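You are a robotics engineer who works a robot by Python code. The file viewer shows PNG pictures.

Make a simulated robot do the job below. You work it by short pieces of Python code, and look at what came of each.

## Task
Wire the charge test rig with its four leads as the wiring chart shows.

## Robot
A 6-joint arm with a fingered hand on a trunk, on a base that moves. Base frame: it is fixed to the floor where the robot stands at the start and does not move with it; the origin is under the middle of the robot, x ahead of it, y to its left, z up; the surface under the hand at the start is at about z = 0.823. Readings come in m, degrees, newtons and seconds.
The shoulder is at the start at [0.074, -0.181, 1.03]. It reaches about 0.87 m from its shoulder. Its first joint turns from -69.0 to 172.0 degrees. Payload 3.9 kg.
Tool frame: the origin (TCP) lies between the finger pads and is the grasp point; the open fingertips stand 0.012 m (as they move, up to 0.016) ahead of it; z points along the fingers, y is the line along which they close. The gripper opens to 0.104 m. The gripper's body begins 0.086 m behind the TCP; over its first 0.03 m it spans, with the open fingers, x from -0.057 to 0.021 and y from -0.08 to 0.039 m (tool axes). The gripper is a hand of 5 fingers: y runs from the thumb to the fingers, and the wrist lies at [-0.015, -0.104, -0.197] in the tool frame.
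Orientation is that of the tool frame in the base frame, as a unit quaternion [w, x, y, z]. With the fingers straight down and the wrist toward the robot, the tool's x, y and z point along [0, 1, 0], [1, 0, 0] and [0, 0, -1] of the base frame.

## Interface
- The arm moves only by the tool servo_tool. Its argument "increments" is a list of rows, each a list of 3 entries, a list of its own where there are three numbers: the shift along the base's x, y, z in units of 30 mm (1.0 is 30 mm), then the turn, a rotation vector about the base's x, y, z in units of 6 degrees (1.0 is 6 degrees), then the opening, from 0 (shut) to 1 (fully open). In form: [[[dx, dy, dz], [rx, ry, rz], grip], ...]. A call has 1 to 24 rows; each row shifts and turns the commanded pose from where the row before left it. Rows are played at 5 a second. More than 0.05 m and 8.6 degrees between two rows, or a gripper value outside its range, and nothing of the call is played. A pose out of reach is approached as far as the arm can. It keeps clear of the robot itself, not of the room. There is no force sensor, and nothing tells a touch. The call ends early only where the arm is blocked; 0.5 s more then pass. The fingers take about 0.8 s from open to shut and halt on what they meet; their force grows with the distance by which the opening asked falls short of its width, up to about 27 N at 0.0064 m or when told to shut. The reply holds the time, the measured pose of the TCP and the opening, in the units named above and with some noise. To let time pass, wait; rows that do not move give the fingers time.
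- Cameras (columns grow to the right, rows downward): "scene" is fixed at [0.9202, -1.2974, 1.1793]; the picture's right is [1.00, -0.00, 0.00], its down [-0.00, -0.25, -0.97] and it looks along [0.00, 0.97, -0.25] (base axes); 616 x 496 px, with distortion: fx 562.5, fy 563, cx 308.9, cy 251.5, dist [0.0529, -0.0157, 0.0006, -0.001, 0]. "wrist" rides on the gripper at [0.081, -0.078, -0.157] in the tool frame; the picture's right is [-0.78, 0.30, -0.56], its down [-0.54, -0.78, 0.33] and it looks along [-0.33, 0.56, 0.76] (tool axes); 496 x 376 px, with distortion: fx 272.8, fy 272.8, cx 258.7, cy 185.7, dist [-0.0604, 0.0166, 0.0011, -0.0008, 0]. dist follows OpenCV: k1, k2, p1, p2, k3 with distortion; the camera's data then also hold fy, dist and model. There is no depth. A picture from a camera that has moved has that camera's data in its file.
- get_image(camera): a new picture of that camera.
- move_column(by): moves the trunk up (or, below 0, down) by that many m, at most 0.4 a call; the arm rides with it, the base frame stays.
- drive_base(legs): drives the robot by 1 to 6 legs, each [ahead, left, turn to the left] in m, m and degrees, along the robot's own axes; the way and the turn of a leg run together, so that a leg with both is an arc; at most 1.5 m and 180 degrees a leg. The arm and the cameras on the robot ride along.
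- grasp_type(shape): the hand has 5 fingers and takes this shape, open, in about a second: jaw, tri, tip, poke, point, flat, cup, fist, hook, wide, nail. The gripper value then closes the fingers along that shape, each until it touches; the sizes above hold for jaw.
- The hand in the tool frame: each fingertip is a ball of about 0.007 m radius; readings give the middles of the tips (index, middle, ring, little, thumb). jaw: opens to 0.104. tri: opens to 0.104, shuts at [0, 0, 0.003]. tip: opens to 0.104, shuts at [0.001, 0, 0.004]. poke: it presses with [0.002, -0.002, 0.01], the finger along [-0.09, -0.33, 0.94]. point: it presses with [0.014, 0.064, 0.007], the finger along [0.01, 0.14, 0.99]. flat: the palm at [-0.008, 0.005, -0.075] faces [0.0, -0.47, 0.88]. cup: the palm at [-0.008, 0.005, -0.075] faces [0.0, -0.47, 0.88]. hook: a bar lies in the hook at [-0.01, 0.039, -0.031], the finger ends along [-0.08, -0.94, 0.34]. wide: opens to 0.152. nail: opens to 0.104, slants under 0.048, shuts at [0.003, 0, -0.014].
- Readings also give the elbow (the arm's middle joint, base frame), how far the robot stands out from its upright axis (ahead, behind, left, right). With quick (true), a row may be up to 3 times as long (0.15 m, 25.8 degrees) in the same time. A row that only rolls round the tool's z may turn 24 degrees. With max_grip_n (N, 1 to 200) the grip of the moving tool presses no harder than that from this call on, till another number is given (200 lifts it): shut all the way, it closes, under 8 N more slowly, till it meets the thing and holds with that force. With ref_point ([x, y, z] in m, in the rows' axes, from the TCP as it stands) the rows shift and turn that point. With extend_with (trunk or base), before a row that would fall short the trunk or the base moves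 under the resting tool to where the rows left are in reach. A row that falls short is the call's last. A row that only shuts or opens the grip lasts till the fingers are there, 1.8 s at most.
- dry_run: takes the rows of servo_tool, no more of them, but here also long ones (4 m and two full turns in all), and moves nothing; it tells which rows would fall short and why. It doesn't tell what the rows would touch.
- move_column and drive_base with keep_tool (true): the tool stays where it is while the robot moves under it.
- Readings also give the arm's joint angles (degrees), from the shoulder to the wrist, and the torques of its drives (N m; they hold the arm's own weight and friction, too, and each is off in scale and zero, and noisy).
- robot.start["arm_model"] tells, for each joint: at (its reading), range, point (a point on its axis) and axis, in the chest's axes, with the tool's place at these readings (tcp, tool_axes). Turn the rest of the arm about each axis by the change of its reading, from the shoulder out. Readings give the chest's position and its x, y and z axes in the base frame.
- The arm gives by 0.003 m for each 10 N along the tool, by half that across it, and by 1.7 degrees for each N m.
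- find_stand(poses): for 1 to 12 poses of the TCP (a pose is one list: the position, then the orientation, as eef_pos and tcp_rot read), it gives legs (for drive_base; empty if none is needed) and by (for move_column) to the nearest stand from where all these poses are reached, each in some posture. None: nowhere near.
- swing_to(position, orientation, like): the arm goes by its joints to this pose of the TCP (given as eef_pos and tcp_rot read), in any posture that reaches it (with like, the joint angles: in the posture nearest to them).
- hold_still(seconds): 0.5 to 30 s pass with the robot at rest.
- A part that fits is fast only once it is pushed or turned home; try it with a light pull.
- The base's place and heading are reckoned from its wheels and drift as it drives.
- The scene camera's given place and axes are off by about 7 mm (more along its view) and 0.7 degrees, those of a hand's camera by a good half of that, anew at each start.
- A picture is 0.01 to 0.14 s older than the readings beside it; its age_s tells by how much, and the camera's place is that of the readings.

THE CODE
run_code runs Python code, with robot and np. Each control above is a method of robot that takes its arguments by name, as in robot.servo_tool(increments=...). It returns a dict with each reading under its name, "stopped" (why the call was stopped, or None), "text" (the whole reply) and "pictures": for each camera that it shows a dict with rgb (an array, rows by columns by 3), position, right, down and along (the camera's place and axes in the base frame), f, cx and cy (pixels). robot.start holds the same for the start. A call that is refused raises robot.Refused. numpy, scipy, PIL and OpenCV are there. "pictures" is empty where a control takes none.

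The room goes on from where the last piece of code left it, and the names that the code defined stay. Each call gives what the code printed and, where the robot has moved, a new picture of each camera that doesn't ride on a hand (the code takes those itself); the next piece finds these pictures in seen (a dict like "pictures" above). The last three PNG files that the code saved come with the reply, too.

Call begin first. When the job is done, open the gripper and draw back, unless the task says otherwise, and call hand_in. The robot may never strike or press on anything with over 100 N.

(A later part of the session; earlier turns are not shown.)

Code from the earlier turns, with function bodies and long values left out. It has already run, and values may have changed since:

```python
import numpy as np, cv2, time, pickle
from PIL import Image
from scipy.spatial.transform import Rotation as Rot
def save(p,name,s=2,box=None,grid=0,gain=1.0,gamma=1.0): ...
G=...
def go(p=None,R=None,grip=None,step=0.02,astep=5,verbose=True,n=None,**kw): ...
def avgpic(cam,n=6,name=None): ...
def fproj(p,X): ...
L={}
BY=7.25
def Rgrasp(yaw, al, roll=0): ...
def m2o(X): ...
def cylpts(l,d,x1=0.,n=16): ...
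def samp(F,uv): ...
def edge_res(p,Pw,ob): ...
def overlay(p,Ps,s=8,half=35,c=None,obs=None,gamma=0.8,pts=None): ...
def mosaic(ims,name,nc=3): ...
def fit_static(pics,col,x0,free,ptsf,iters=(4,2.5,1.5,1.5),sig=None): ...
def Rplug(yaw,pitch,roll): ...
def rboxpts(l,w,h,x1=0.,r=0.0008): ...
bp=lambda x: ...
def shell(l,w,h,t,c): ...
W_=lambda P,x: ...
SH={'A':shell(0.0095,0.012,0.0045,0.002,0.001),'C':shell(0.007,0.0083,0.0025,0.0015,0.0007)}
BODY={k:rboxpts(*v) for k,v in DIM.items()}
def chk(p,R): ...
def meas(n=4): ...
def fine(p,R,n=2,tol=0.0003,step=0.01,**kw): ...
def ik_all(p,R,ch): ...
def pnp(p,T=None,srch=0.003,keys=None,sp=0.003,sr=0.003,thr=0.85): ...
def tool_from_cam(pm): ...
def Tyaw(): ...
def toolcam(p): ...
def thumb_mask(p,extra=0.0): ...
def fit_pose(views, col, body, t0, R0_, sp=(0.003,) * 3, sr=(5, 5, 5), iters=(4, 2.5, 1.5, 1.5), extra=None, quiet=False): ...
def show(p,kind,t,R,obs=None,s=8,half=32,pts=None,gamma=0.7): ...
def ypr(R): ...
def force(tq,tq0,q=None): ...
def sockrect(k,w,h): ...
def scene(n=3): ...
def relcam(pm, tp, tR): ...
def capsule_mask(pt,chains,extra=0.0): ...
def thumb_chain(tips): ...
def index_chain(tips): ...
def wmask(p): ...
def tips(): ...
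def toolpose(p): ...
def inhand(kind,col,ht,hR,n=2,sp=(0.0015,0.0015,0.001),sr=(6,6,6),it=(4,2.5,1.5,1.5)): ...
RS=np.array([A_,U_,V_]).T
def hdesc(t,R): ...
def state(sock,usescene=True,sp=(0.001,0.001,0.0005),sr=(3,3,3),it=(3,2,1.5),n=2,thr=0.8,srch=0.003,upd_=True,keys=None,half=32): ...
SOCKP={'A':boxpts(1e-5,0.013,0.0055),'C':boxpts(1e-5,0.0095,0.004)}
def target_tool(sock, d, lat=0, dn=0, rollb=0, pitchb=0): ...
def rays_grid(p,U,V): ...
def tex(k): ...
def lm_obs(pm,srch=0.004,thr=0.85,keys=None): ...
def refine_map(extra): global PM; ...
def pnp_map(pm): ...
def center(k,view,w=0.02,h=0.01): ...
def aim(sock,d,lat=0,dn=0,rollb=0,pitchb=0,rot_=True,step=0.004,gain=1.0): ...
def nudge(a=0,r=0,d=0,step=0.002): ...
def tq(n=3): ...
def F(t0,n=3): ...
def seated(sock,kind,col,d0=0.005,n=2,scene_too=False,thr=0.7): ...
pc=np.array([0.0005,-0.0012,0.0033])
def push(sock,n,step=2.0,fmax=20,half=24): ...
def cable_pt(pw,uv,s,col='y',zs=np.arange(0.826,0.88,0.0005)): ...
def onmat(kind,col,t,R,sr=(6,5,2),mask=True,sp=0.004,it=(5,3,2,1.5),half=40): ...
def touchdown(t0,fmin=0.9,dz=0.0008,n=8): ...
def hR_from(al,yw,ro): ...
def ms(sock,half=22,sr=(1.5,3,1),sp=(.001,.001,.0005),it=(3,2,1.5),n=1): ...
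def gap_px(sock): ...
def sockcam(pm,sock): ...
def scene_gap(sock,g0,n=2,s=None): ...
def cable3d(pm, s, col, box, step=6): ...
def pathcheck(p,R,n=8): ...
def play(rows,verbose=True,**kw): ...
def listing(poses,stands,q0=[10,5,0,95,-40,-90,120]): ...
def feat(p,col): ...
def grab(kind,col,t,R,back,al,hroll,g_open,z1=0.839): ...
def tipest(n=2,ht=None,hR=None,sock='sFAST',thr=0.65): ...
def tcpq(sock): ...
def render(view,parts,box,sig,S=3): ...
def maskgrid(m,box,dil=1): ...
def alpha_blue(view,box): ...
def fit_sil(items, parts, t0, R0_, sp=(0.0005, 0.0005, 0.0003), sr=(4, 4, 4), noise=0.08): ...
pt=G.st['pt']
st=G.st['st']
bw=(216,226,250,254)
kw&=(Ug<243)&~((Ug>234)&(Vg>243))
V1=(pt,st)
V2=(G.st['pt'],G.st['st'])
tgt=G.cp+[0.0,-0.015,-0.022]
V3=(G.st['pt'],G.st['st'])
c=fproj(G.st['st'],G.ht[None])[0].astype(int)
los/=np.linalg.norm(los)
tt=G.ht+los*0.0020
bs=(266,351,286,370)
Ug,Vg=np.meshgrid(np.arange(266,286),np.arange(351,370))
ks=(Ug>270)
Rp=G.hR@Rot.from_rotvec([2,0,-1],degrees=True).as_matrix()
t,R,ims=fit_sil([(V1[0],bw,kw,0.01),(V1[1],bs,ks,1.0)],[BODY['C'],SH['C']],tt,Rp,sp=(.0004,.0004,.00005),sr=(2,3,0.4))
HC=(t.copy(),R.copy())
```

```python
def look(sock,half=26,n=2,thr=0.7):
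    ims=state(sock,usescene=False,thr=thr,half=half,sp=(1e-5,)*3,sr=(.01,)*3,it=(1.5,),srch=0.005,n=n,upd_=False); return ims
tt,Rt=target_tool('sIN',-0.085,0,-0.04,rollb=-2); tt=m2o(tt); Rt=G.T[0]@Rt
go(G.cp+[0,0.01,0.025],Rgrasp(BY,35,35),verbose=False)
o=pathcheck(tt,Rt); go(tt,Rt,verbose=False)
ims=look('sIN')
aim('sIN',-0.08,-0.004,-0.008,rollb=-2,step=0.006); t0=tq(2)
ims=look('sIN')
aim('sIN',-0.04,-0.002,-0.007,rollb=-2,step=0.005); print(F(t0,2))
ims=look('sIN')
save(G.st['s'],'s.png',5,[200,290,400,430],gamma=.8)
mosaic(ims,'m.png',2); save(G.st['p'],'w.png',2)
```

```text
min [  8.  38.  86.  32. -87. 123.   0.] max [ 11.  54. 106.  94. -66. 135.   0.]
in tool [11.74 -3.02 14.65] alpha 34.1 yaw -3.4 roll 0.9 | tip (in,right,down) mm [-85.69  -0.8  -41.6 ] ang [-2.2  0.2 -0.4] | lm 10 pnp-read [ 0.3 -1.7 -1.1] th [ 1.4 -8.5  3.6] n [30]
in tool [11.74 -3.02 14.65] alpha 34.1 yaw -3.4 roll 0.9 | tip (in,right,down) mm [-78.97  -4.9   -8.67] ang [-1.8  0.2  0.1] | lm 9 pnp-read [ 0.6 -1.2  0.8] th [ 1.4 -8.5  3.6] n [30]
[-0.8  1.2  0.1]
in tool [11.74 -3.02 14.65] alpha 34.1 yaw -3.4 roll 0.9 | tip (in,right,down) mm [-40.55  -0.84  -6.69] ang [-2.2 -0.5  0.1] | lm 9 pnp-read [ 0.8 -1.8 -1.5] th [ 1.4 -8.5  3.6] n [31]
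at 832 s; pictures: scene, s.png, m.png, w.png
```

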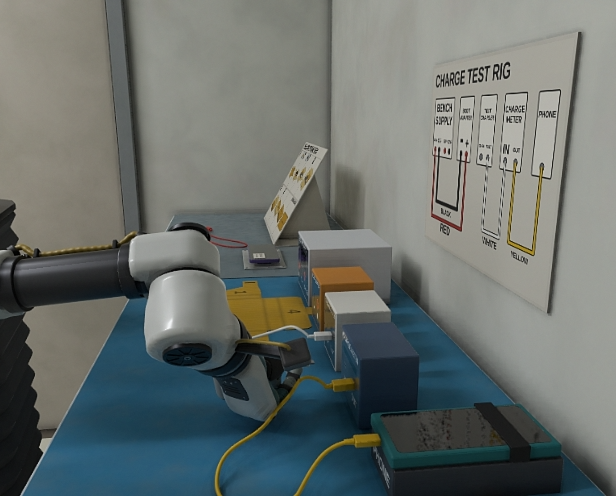

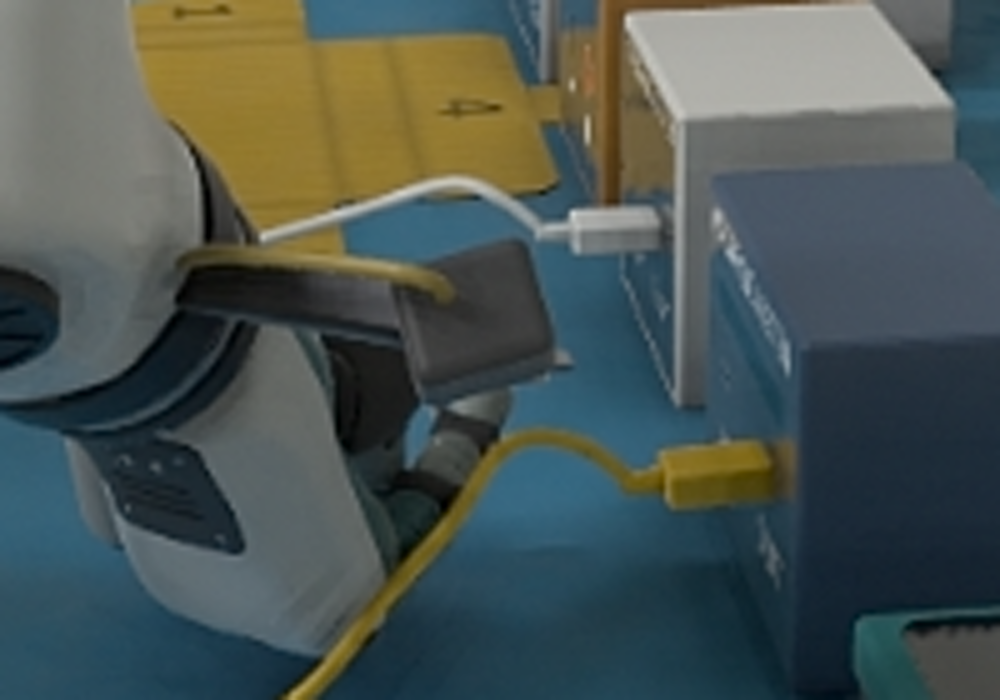

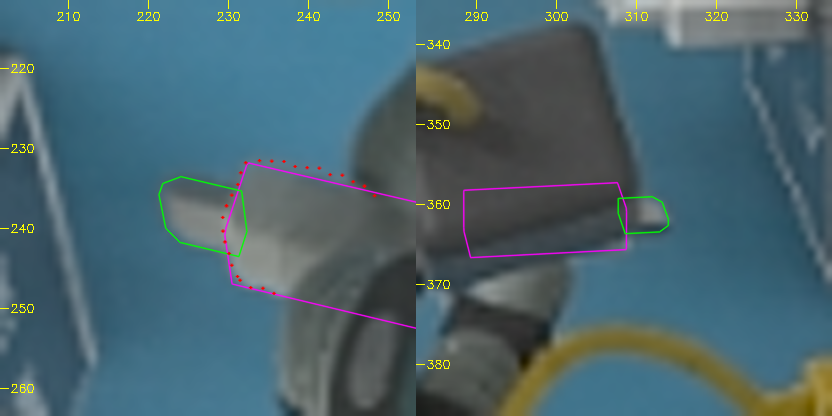

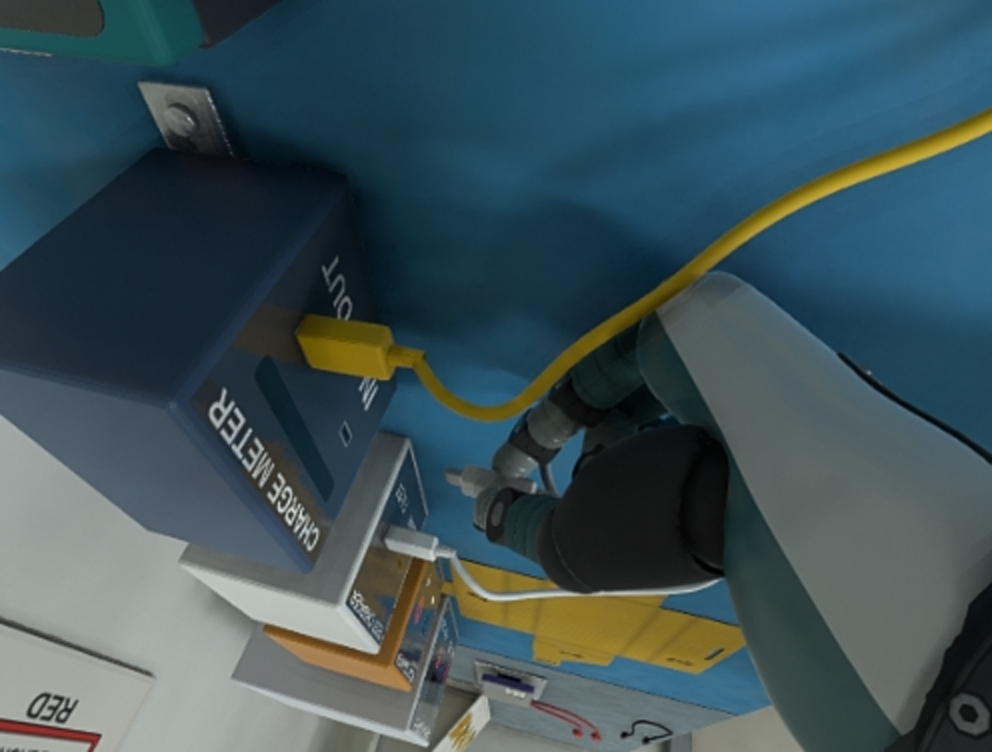

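```python
P_=avgpic('wrist',3); pt=toolcam(P_)
Ug,Vg=np.meshgrid(np.arange(216,250),np.arange(226,254)); kw2=kw&~((Ug<222)&(Vg>244))
t,R,ims=fit_sil([(pt,bw,kw2,0.01)],[BODY['C'],SH['C']],HC[0],HC[1],sp=(.0004,.0004,.0001),sr=(2,2,0.5)); print(hdesc(t,R))
Image.fromarray(ims[0]).save('a.png'); save(P_,'b.png',14,[215,222,285,262],gamma=.7)
G.ht,G.hR=t,R
ims=look('sIN')
aim('sIN',-0.016,0,-0.004,rollb=-2,step=0.004); print(F(t0,2))
ims+=look('sIN')
save(G.st['p'],'w.png',2)
```

```text
dx [ 0.18  0.17  0.   -3.59 -0.52  0.2  -0.   -0.    1.95 -0.58  1.11] sd [0.12 0.07 0.1  1.19 0.83 0.54]
in tool [11.93 -2.85 14.65] alpha 33.9 yaw -2.8 roll -2.6
in tool [11.93 -2.85 14.65] alpha 33.9 yaw -2.8 roll -2.6 | tip (in,right,down) mm [-40.41  -0.7   -6.46] ang [-5.8 -1.   0.3] | lm 9 pnp-read [ 0.8 -1.8 -1.5] th [ 1.4 -8.5  3.6] n [28]
[-1.1  2.6  0.7]
in tool [11.92 -2.85 14.65] alpha 33.9 yaw -2.8 roll -2.6 | tip (in,right,down) mm [-16.    -0.43  -2.9 ] ang [-1.8  0.2  0.2] | lm 8 pnp-read [ 0.4 -2.5  0.1] th [ 0.3 -8.   4.2] n [27]
at 835 s; pictures: scene, a.png, b.png, w.png
```

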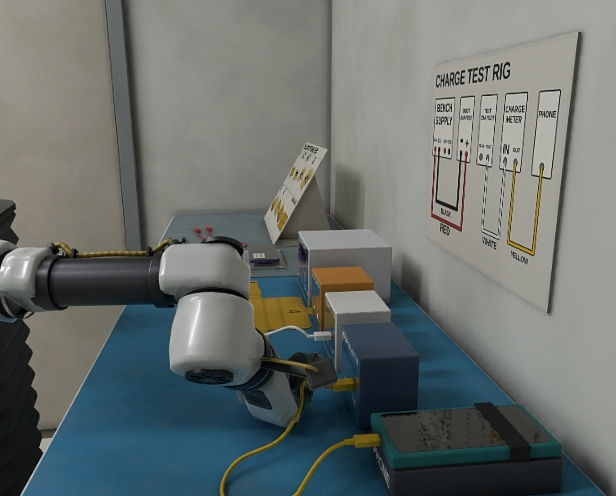

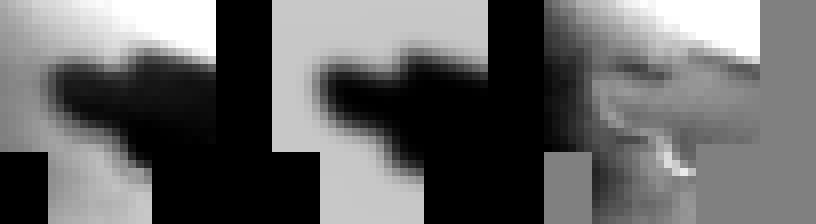

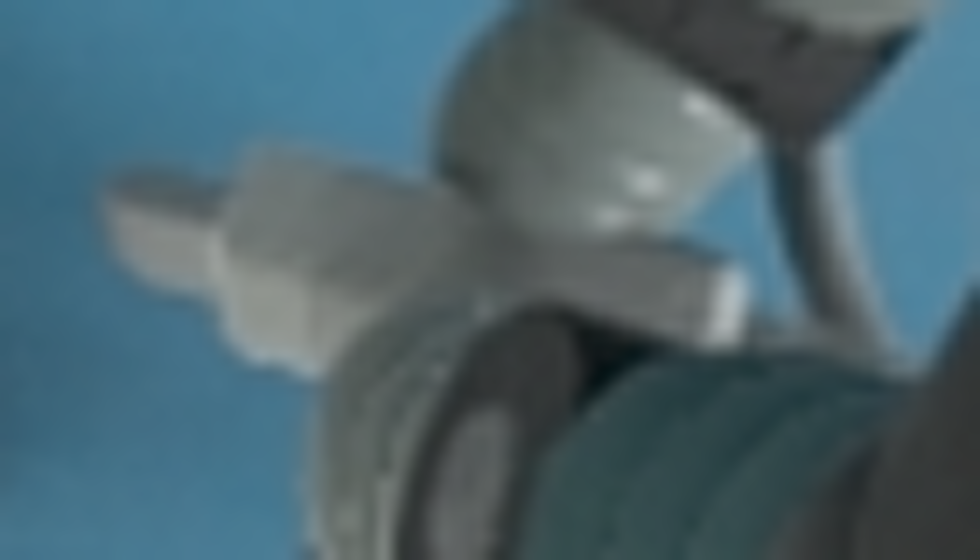

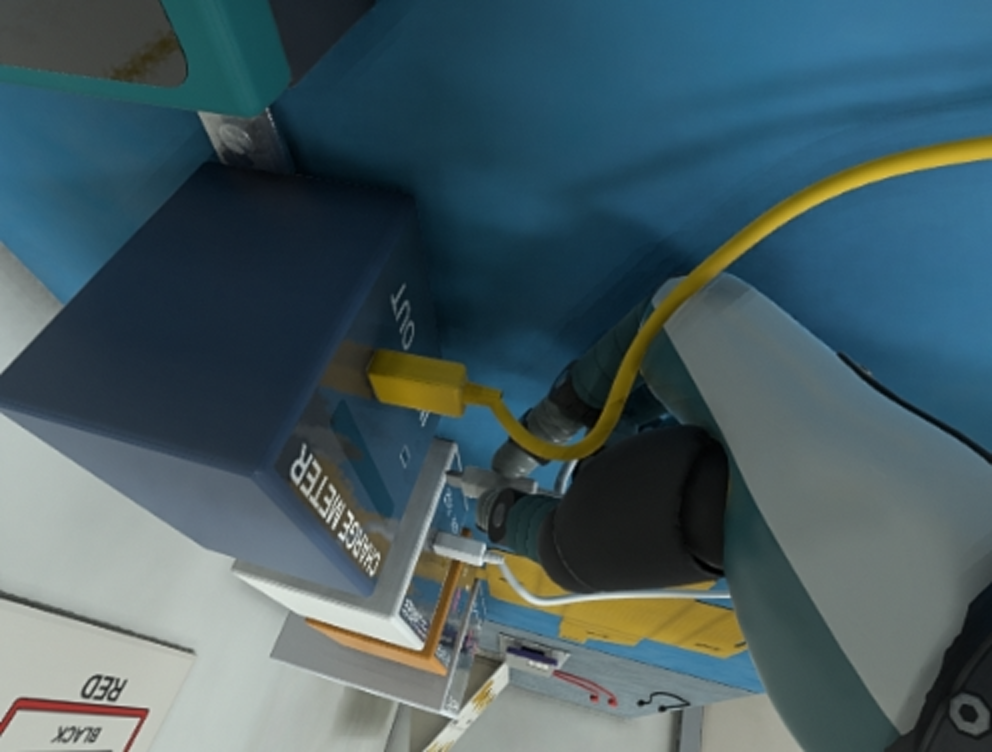

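```python
G.ht=np.array([11.85,-2.9,14.65])*1e-3; G.hR=HC[1]@Rot.from_rotvec([0.6,-0.5,0],degrees=True).as_matrix(); print(hdesc(G.ht,G.hR))
ims=look('sIN')
aim('sIN',-0.010,0,-0.002,rollb=-1,step=0.003); print(F(t0,2))
e=tipest(sock='sIN')
aim('sIN',-0.005,0,0,rot_=False,step=0.002); print(F(t0,2))
e=tipest(sock='sIN'); print(gap_px('sIN'))
ims+=look('sIN')
mosaic(ims,'m.png',2)
save(G.st['p'],'w.png',2)
```

```text
in tool [11.85 -2.9  14.65] alpha 34.1 yaw -2.9 roll 1.5
in tool [11.85 -2.9  14.65] alpha 34.1 yaw -2.9 roll 1.5 | tip (in,right,down) mm [-16.06  -0.5   -2.96] ang [ 2.4  0.2 -0. ] | lm 8 pnp-read [ 0.4 -2.6  0.1] th [ 0.3 -8.   4.2] n [29]
[-1.1  2.   0.8]
pnp [-9.67 -0.25 -2.16] read [-9.99  1.73 -1.49] cmd [-9.79  0.98 -1.13] 11
[-1.3  2.5  0.9]
pnp [-4.09 -0.15 -0.08] read [-5.23  2.05 -0.17] cmd [-5.12  1.24  1.03] 9
[-4.13 -0.   -0.14]
in tool [11.85 -2.9  14.65] alpha 34.1 yaw -2.9 roll 1.5 | tip (in,right,down) mm [-4.11 -0.08 -0.06] ang [-1.1 -0.2 -0. ] | lm 6 pnp-read [ 1.1 -2.1  0.1] th [ 1.4 -9.   3.9] n [26]
at 839 s; pictures: scene, m.png, w.png
```

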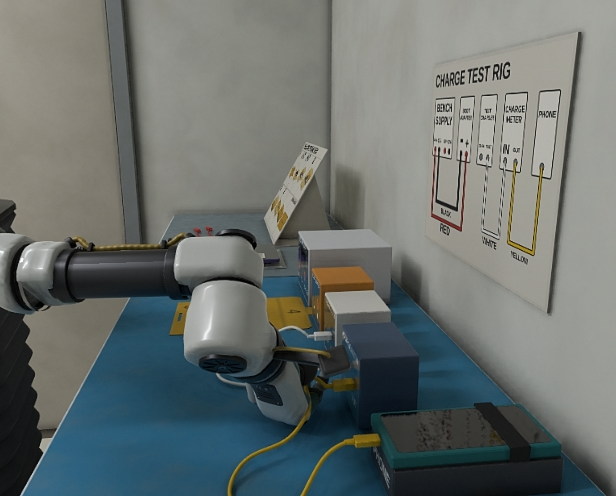

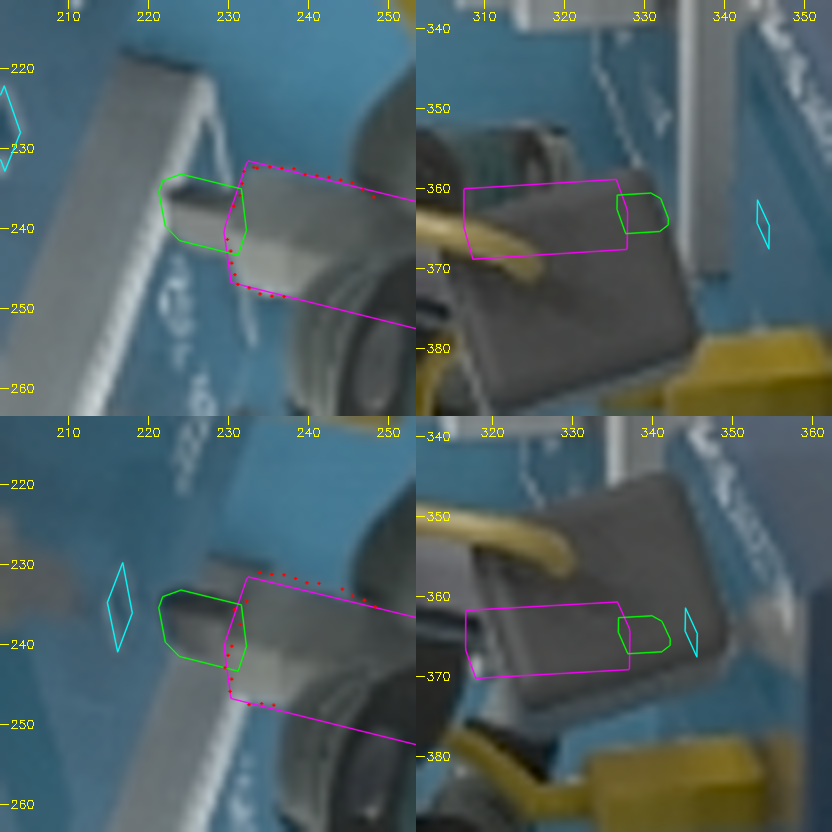

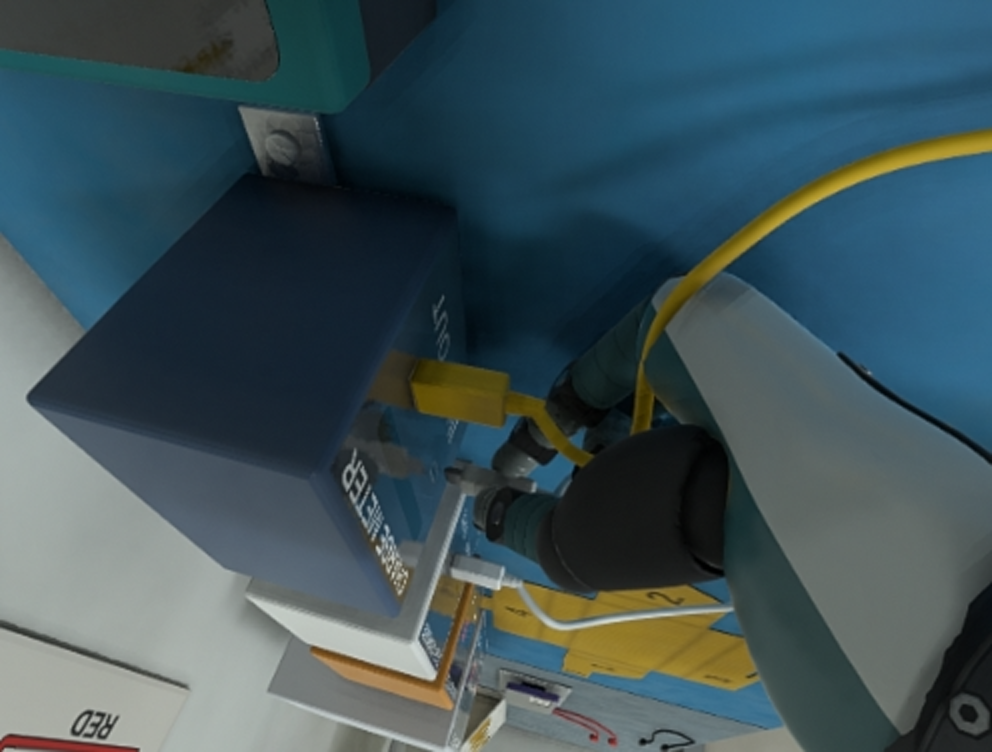

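```python
nudge(2.2,0,0); e=tipest(sock='sIN'); print(gap_px('sIN'))
t1=tq(4); allims=[]
if abs(e[2])>0.0003 or abs(e[1])>0.0005:
    nudge(0,-e[1]*1e3,-e[2]*1e3); e=tipest(sock='sIN')
for i in range(4):
    nudge(1.3); f=F(t1,2); print(i,f)
    ims=look('sIN',half=20,n=1,thr=0.65); allims+=ims[:1]
    if abs(f[0])>4: break
mosaic(allims,'m.png',2)
```

```text
pnp [-2.31  0.56  0.18] read [-2.28  1.87  1.29] cmd [-2.92  1.24  1.03] 9
[-2.18 -0.    0.44]
pnp [-2.35 -0.03  0.4 ] read [-1.39  0.25  1.3 ] cmd [-2.92  0.68  0.85] 9
0 [-0.6  0.3 -0.5]
in tool [11.85 -2.9  14.65] alpha 34.1 yaw -2.9 roll 1.5 | tip (in,right,down) mm [-0.71 -0.46  0.25] ang [-1.1 -0.1 -0. ] | lm 8 pnp-read [ 0.7 -2.   0.5] th [ 0.4 -9.1  4.1] n [26]
1 [-1.2  0.5 -0.7]
in tool [11.85 -2.9  14.65] alpha 34.1 yaw -2.9 roll 1.5 | tip (in,right,down) mm [-0.18 -0.8   0.68] ang [-1.1 -0.1 -0.1] | lm 7 pnp-read [ 0.9 -2.3  0.6] th [ 0.4 -9.1  4.1] n [27]
2 [-2.2  0.6  0.3]
in tool [11.85 -2.9  14.65] alpha 34.1 yaw -2.9 roll 1.5 | tip (in,right,down) mm [ 0.94  0.14 -0.03] ang [-1.2 -0.2  0. ] | lm 9 pnp-read [ 0.8 -1.  -0.5] th [ 0.9 -9.5  4.1] n [25]
3 [-3.5  1.1  0. ]
in tool [11.85 -2.9  14.65] alpha 34.1 yaw -2.9 roll 1.5 | tip (in,right,down) mm [1.43 0.96 0.32] ang [-1.1 -0.2 -0.1] | lm 9 pnp-read [ 0.4 -2.   0.1] th [ 0.9 -9.5  4.1] n [21]
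at 848 s; pictures: scene, m.png
```

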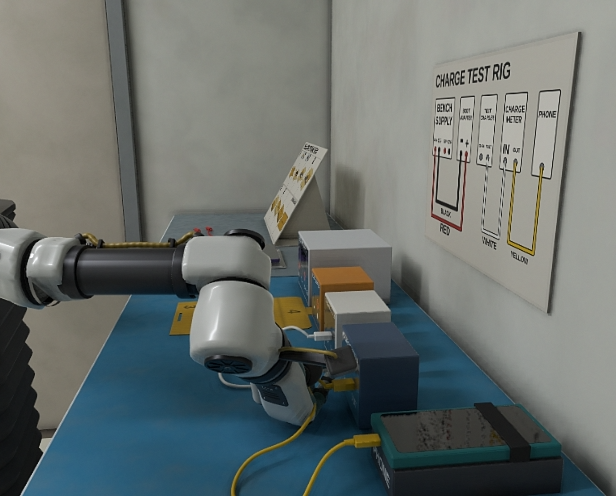

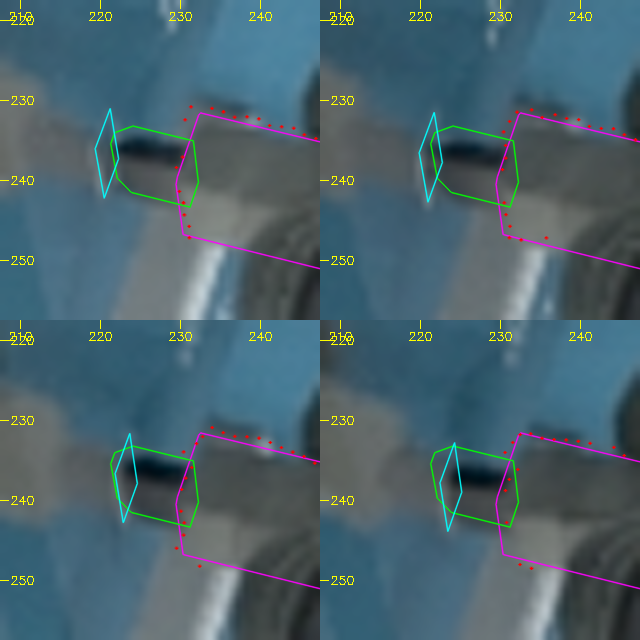

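```python
go(G.cp,grip=0,max_grip_n=10,verbose=False); allims=[]
for i in range(4):
    nudge(1.4,-0.2,-0.1); f=F(t1,2); print(i,f)
    ims=look('sIN',half=24,n=1,thr=0.65); allims+=ims[:1]
    if abs(f[0])>9: break
mosaic(allims,'m.png',2); save(G.st['p'],'w.png',8,[195,170,315,280],gamma=.6)
```

```text
0 [-4.6  1.5 -0.2]
in tool [11.85 -2.9  14.65] alpha 34.1 yaw -2.9 roll 1.5 | tip (in,right,down) mm [ 1.94  0.93 -0.38] ang [-1.2 -0.2 -0.1] | lm 9 pnp-read [-0.1 -2.7  0.7] th [ 1.2 -7.5  3.2] n [20]
1 [-7.6  2.9 -0. ]
in tool [11.85 -2.9  14.65] alpha 34.1 yaw -2.9 roll 1.5 | tip (in,right,down) mm [ 2.75  1.51 -0.26] ang [-1.3 -0.3 -0.1] | lm 8 pnp-read [ 0.6 -1.  -0.8] th [-0.2 -8.8  3.3] n [20]
2 [-8.6  3.6 -0.1]
in tool [11.85 -2.9  14.65] alpha 34.1 yaw -2.9 roll 1.5 | tip (in,right,down) mm [3.   1.62 0.05] ang [-1.4 -0.3 -0.1] | lm 8 pnp-read [ 0.6 -0.8 -0.8] th [-0.2 -8.8  3.3] n [21]
3 [-10.3   4.2  -0.1]
in tool [11.85 -2.9  14.65] alpha 34.1 yaw -2.9 roll 1.5 | tip (in,right,down) mm [3.64 1.64 0.42] ang [-1.2 -0.4 -0.2] | lm 8 pnp-read [-0.4 -1.5  0.6] th [-0.2 -8.8  3.3] n [14]
at 855 s; pictures: scene, m.png, w.png
```

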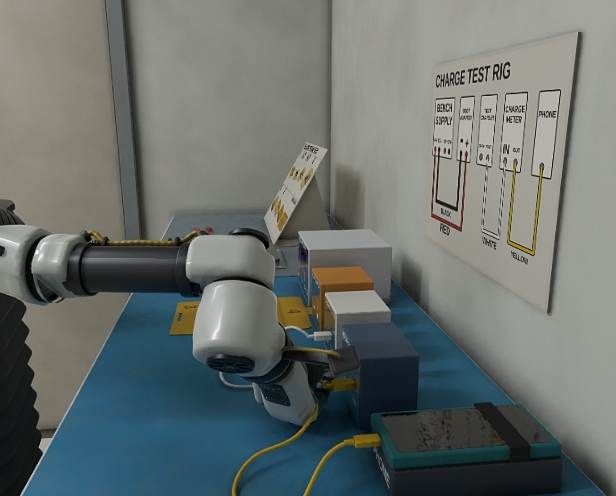

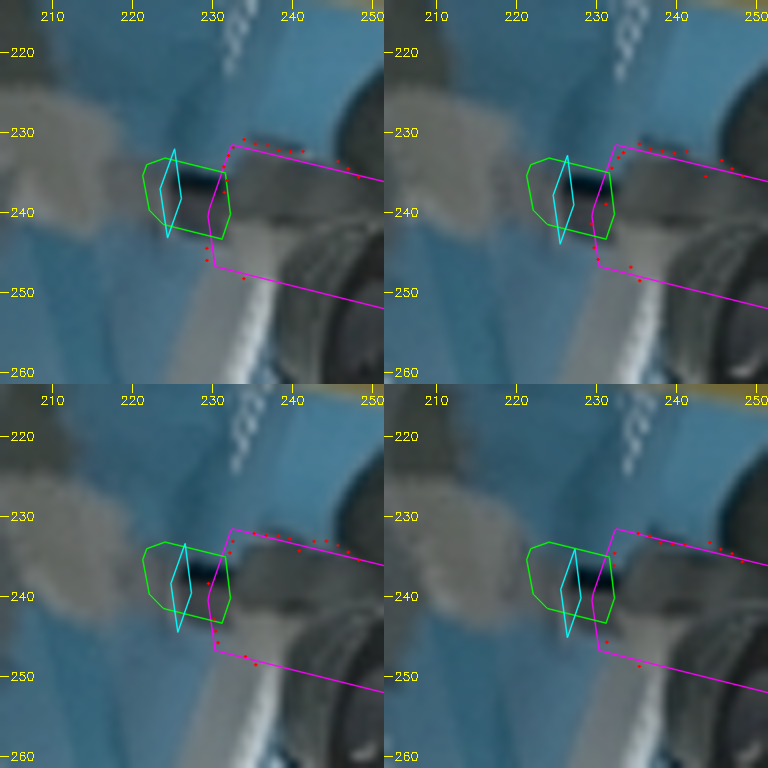

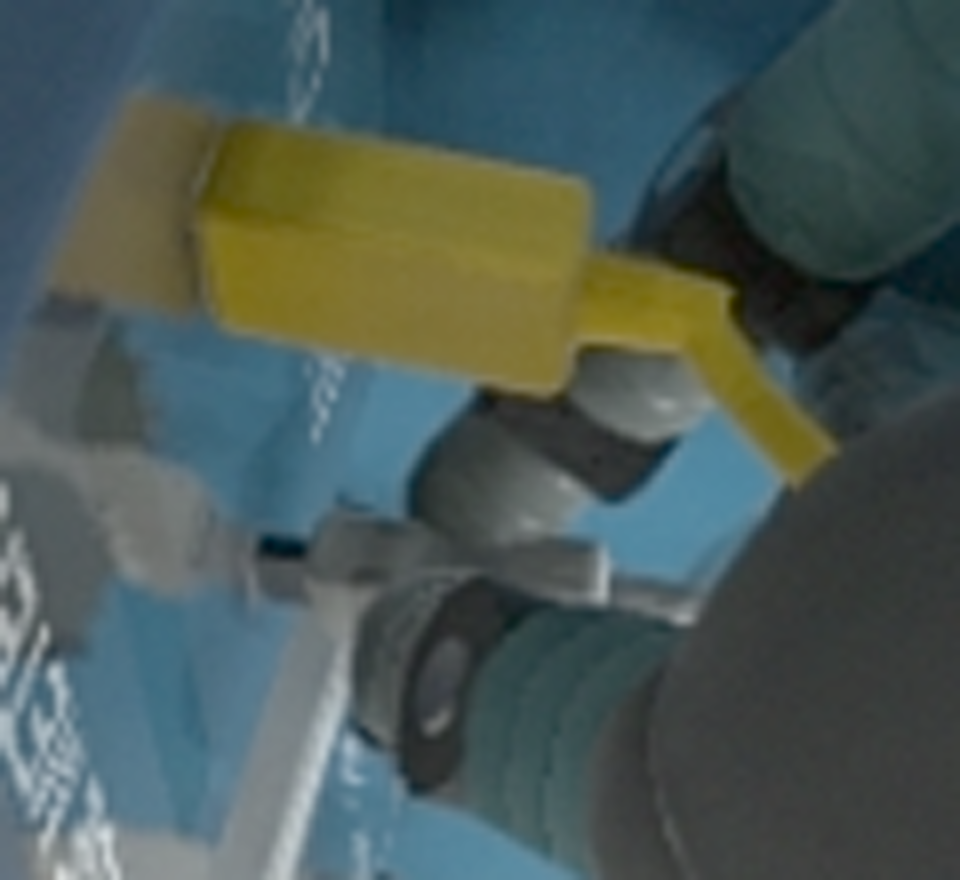

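```python
for i in range(3):
    nudge(-1.8,0,0); f=F(t1,2); print(f, np.array(G.r['fingertips'])[[0,4]].ravel()*1e3)
    if f[0]>-3: break
ims=look('sIN',half=24,n=3,thr=0.65)
pm=G.st['pm']; q=dict(pm); q['position']=RS.T@(pm['position']-L['sIN']['X'])
for k in ('right','down','along'): q[k]=RS.T@pm[k]
pin=RS.T@(G.st['tp']+G.st['tR']@pc-L['sIN']['X'])*1e3; print(pin)
boot=np.array([[-0.0355,y,z] for y in (-.002,.002) for z in (-.002,.002)])
mosaic([overlay(q,[BODY['C']+[-.005,0,0],SOCKP['C'],boot+[-.005,0,0]],14,36,c=fproj(q,np.array([[-0.018,0,0]]))[0],gamma=.6)],'m.png',1)
save(G.st['p'],'w.png',14,[215,222,285,262],gamma=.6)
```

```text
[-10.5   4.2  -0.2] [ 0.7  7.5  5.3 -0.2 -8.8  3.3]
[-7.6  3.2 -0.4] [ 0.7  7.5  5.3  2.  -7.9  2.8]
[-3.9  1.5 -0.7] [ 0.7  7.5  5.3  1.8 -9.4  3.7]
in tool [11.85 -2.9  14.65] alpha 34.1 yaw -2.9 roll 1.5 | tip (in,right,down) mm [ 1.73  0.68 -0.14] ang [-1.2 -0.1 -0.1] | lm 8 pnp-read [-0.3 -2.  -0.2] th [ 1.8 -9.4  3.7] n [22]
[-21.1022   3.7625   0.5748]
at 859 s; pictures: scene, m.png, w.png
```

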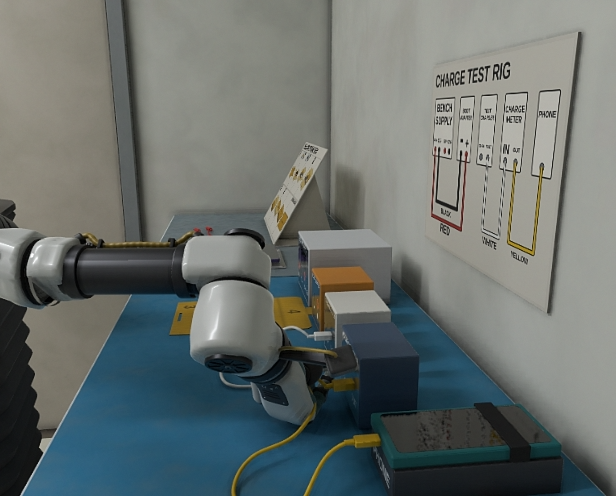

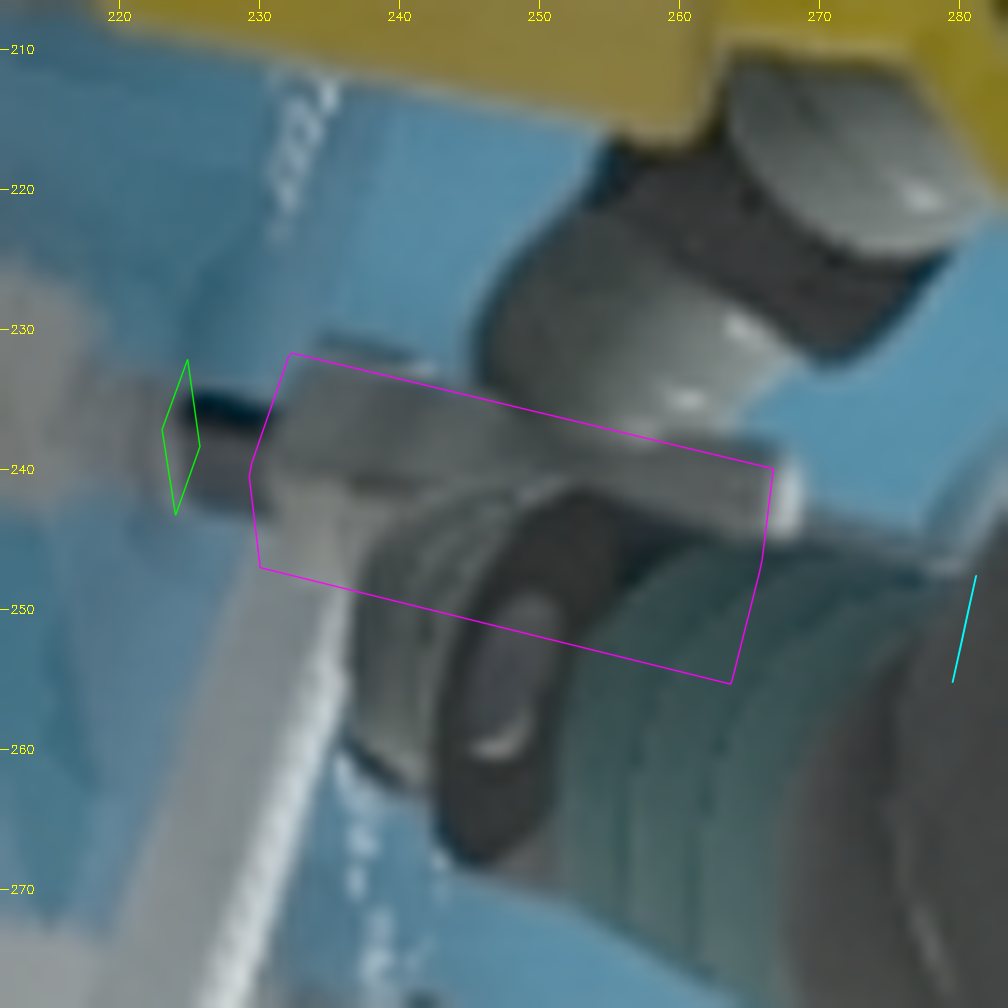

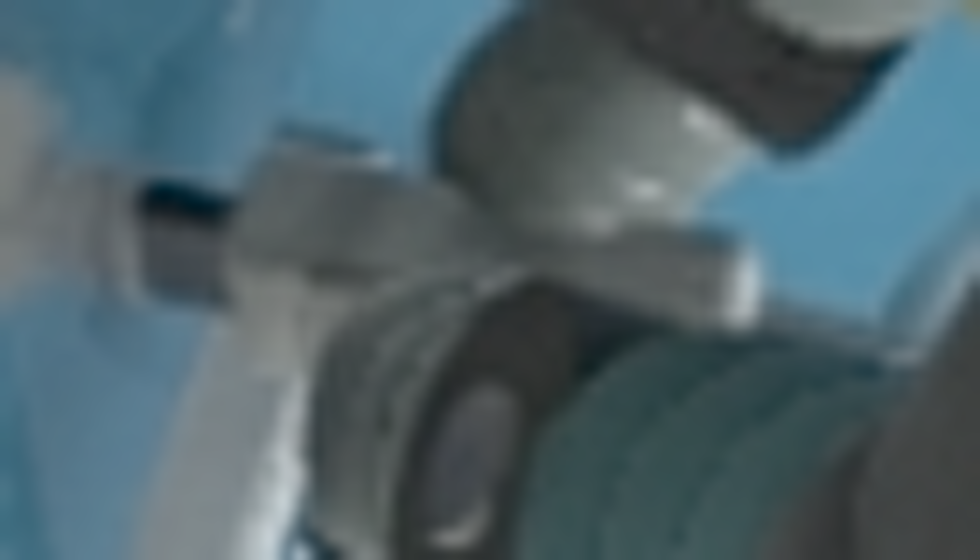

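```python
def axisview(sock,gap,kind='C',n=1,s_=9):
    p=avgpic('wrist',n); pm,ob,dx=pnp(p,srch=0.004,thr=0.65,sp=0.0012,sr=0.002); tp,tR=tool_from_cam(pm)
    q=dict(pm); q['position']=RS.T@(pm['position']-L[sock]['X'])
    for k in ('right','down','along'): q[k]=RS.T@pm[k]
    pin=RS.T@(tp+tR@pc-L[sock]['X'])*1e3; print('pinch',np.round(pin,1),len(ob),np.array(p['tips'])[[0,4]].ravel()*1e3); G.q=q
    return overlay(q,[BODY[kind]+[-gap*1e-3,0,0],SOCKP[kind]],s_,28,c=fproj(q,np.array([[-0.016,0,0]]))[0],gamma=.6)
nudge(0,-1.0,-1.0); print(F(t1,2)); allims=[axisview('sIN',5.5)]
for i in range(4):
    nudge(1.4,-0.2,-0.2); f=F(t1,2); print(i,f); allims.append(axisview('sIN',5))
    if abs(f[0])>8.5: break
mosaic(allims,'m.png',3)
```

```text
[-3.7  1.8 -0.1]
pinch [-21.5   3.   -0.9] 5 [ 0.8  7.2  5.2  2.1 -9.   4. ]
0 [-6.3  2.4 -0.1]
pinch [-20.9   3.1  -0.7] 7 [ 0.8  7.2  5.2  1.8 -9.   3.9]
1 [-7.8  3.1  0.5]
pinch [-20.2   3.4  -0.5] 9 [ 1.5  7.4  6.  -0.2 -9.   3.3]
2 [-0.2  0.3  0.1]
pinch [-16.2   1.2  -0.9] 9 [ 1.8  5.5  5.3 -7.  -9.6  4.6]
3 [-1.4  0.8 -0.3]
pinch [-14.8   0.4  -2.1] 7 [ 1.8  5.5  5.3 -6.  -9.3  4.2]
at 868 s; pictures: scene, m.png
```

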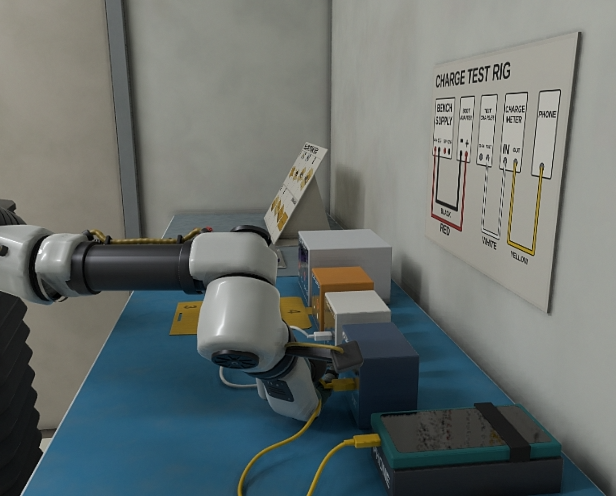

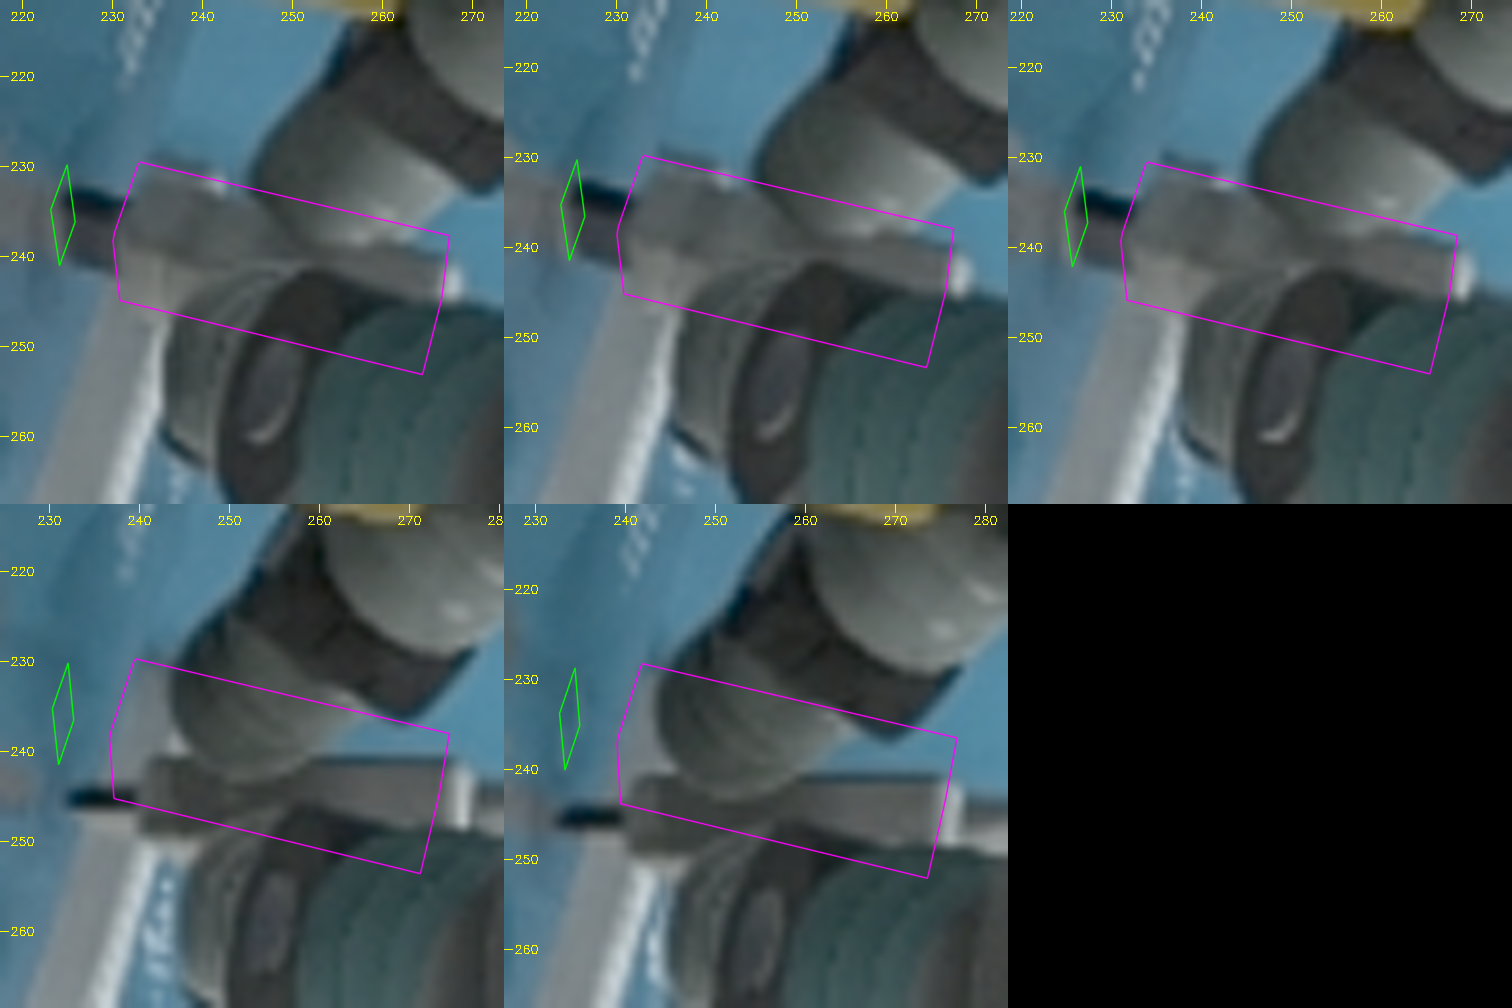

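```python
nudge(-4,0,0)
go(G.cp,grip=0,max_grip_n=6,verbose=False)
nudge(-12,0,-2,step=0.004); p=avgpic('wrist',2); save(p,'a.png',12,[210,215,290,270],gamma=.6); print(np.array(p['tips'])[[0,4]].ravel()*1e3)
nudge(-50,-3,-3,step=0.005)
p=avgpic('wrist',3); save(p,'b.png',12,[210,215,290,270],gamma=.6); print(np.array(p['tips'])[[0,4]].ravel()*1e3)
save(p,'w.png',2)
```

```text
[  2.2   3.4   3.8  -6.  -11.2   4.5]
[  2.2   3.4   3.8  -6.  -11.2   4.5]
at 874 s; pictures: scene, a.png, b.png, w.png
```

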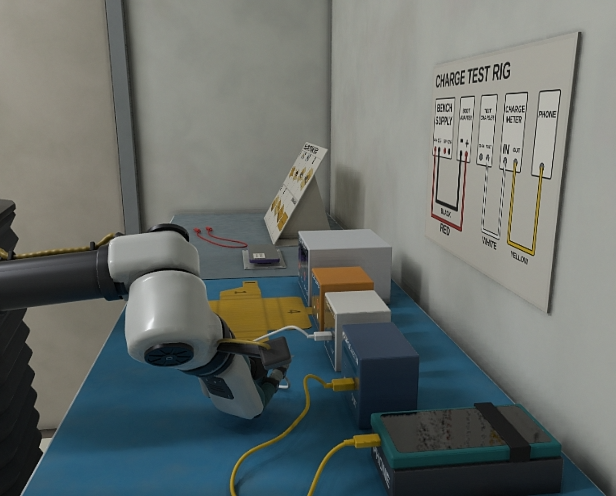

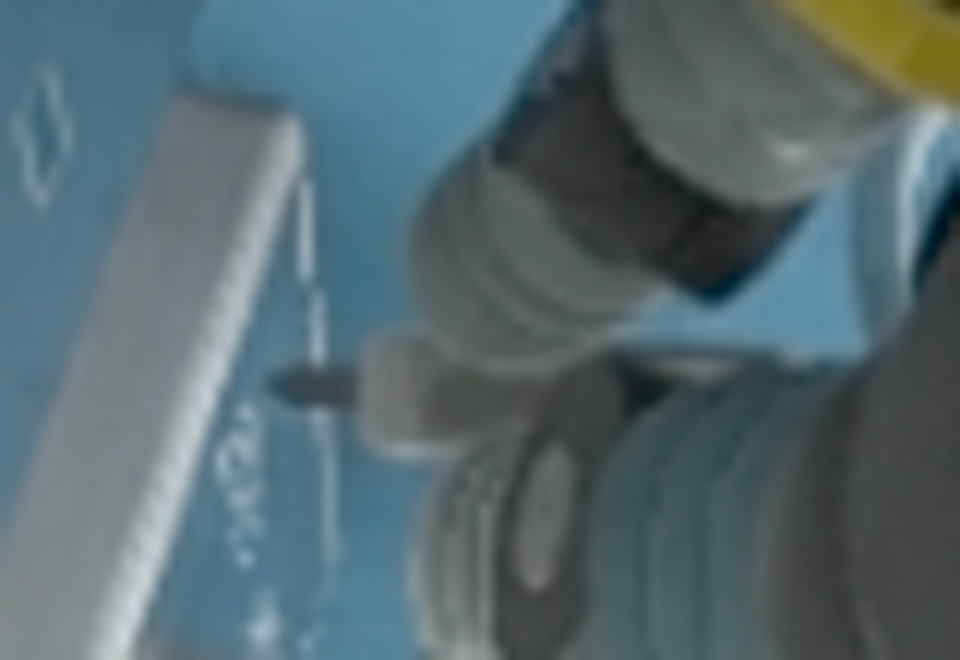

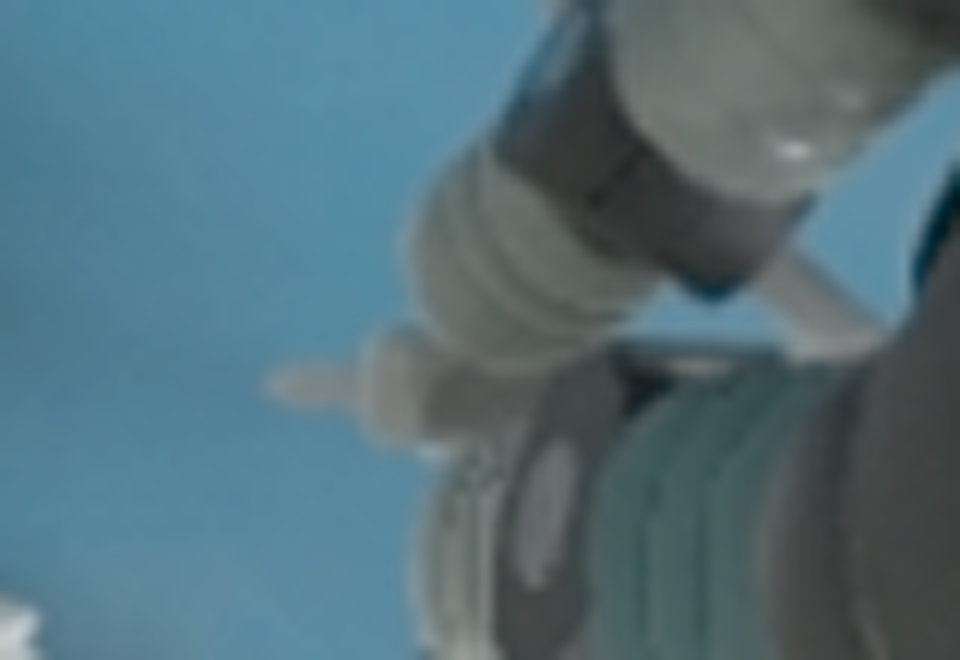

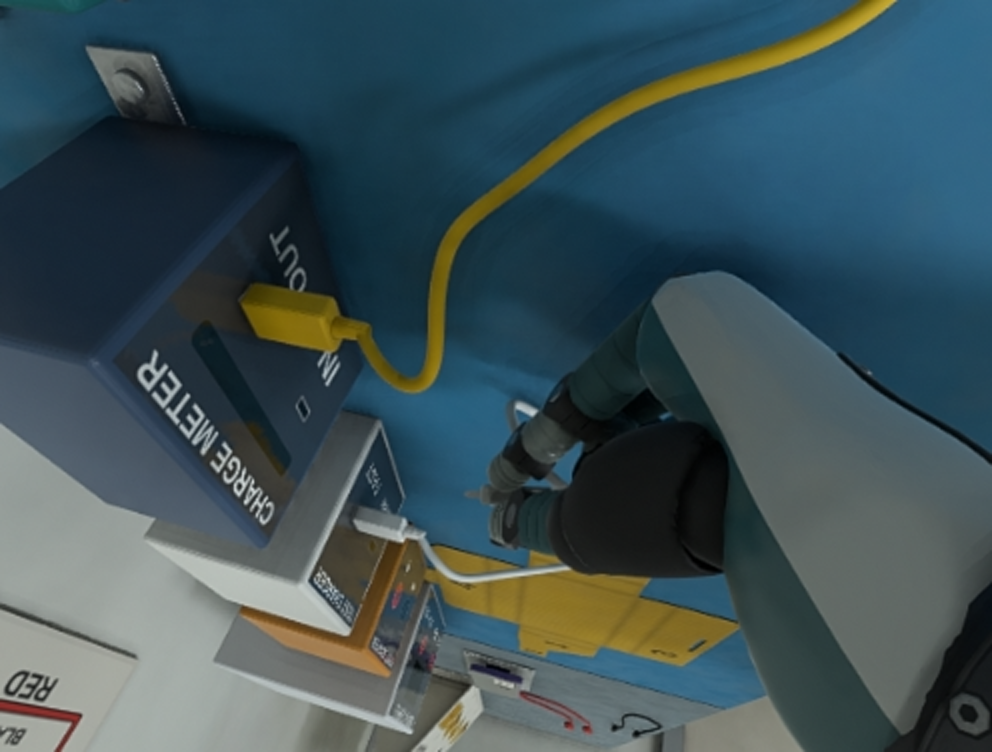

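```python
print(np.array(G.r['fingertips'])*1e3)
P_=avgpic('wrist',3); pt=toolcam(P_)
nudge(-15,0,-12,step=0.005)
tgt=G.cp+[-0.005,0.0,0.02]
o=pathcheck(tgt,Rgrasp(BY,35,35)); go(tgt,Rgrasp(BY,35,35),verbose=False,astep=4)
tgt=np.array([0.835,-0.655,0.885])
o=pathcheck(tgt,Rgrasp(BY,34,0)); go(tgt,Rgrasp(BY,34,0),verbose=False,astep=4)
p=avgpic('wrist',3); save(p,'w.png',2); save(p,'b.png',12,[210,215,290,270],gamma=.6); print(np.array(p['tips'])[[0,4]].ravel()*1e3)
s=scene(3); save(s,'s.png',6,[170,300,350,430],gamma=.8)
```

```text
[[  2.2   3.4   3.8]
 [ -8.7  -3.2 -54.3]
 [-24.7  -5.9 -61.1]
 [-35.4  -6.8 -67.2]
 [ -6.  -11.2   4.5]]
min [ 10.  30.  86.  19. -90. 124.   0.] max [ 14.  49. 104.  82. -68. 132.   0.]
min [ 11.  10. 100. -32. -92. 107.   0.] max [ 14.  28. 105.  12. -85. 122.   0.]
[  0.5   7.3   4.4  -5.6 -10.3   4.7]
at 881 s; pictures: scene, w.png, b.png, s.png
```

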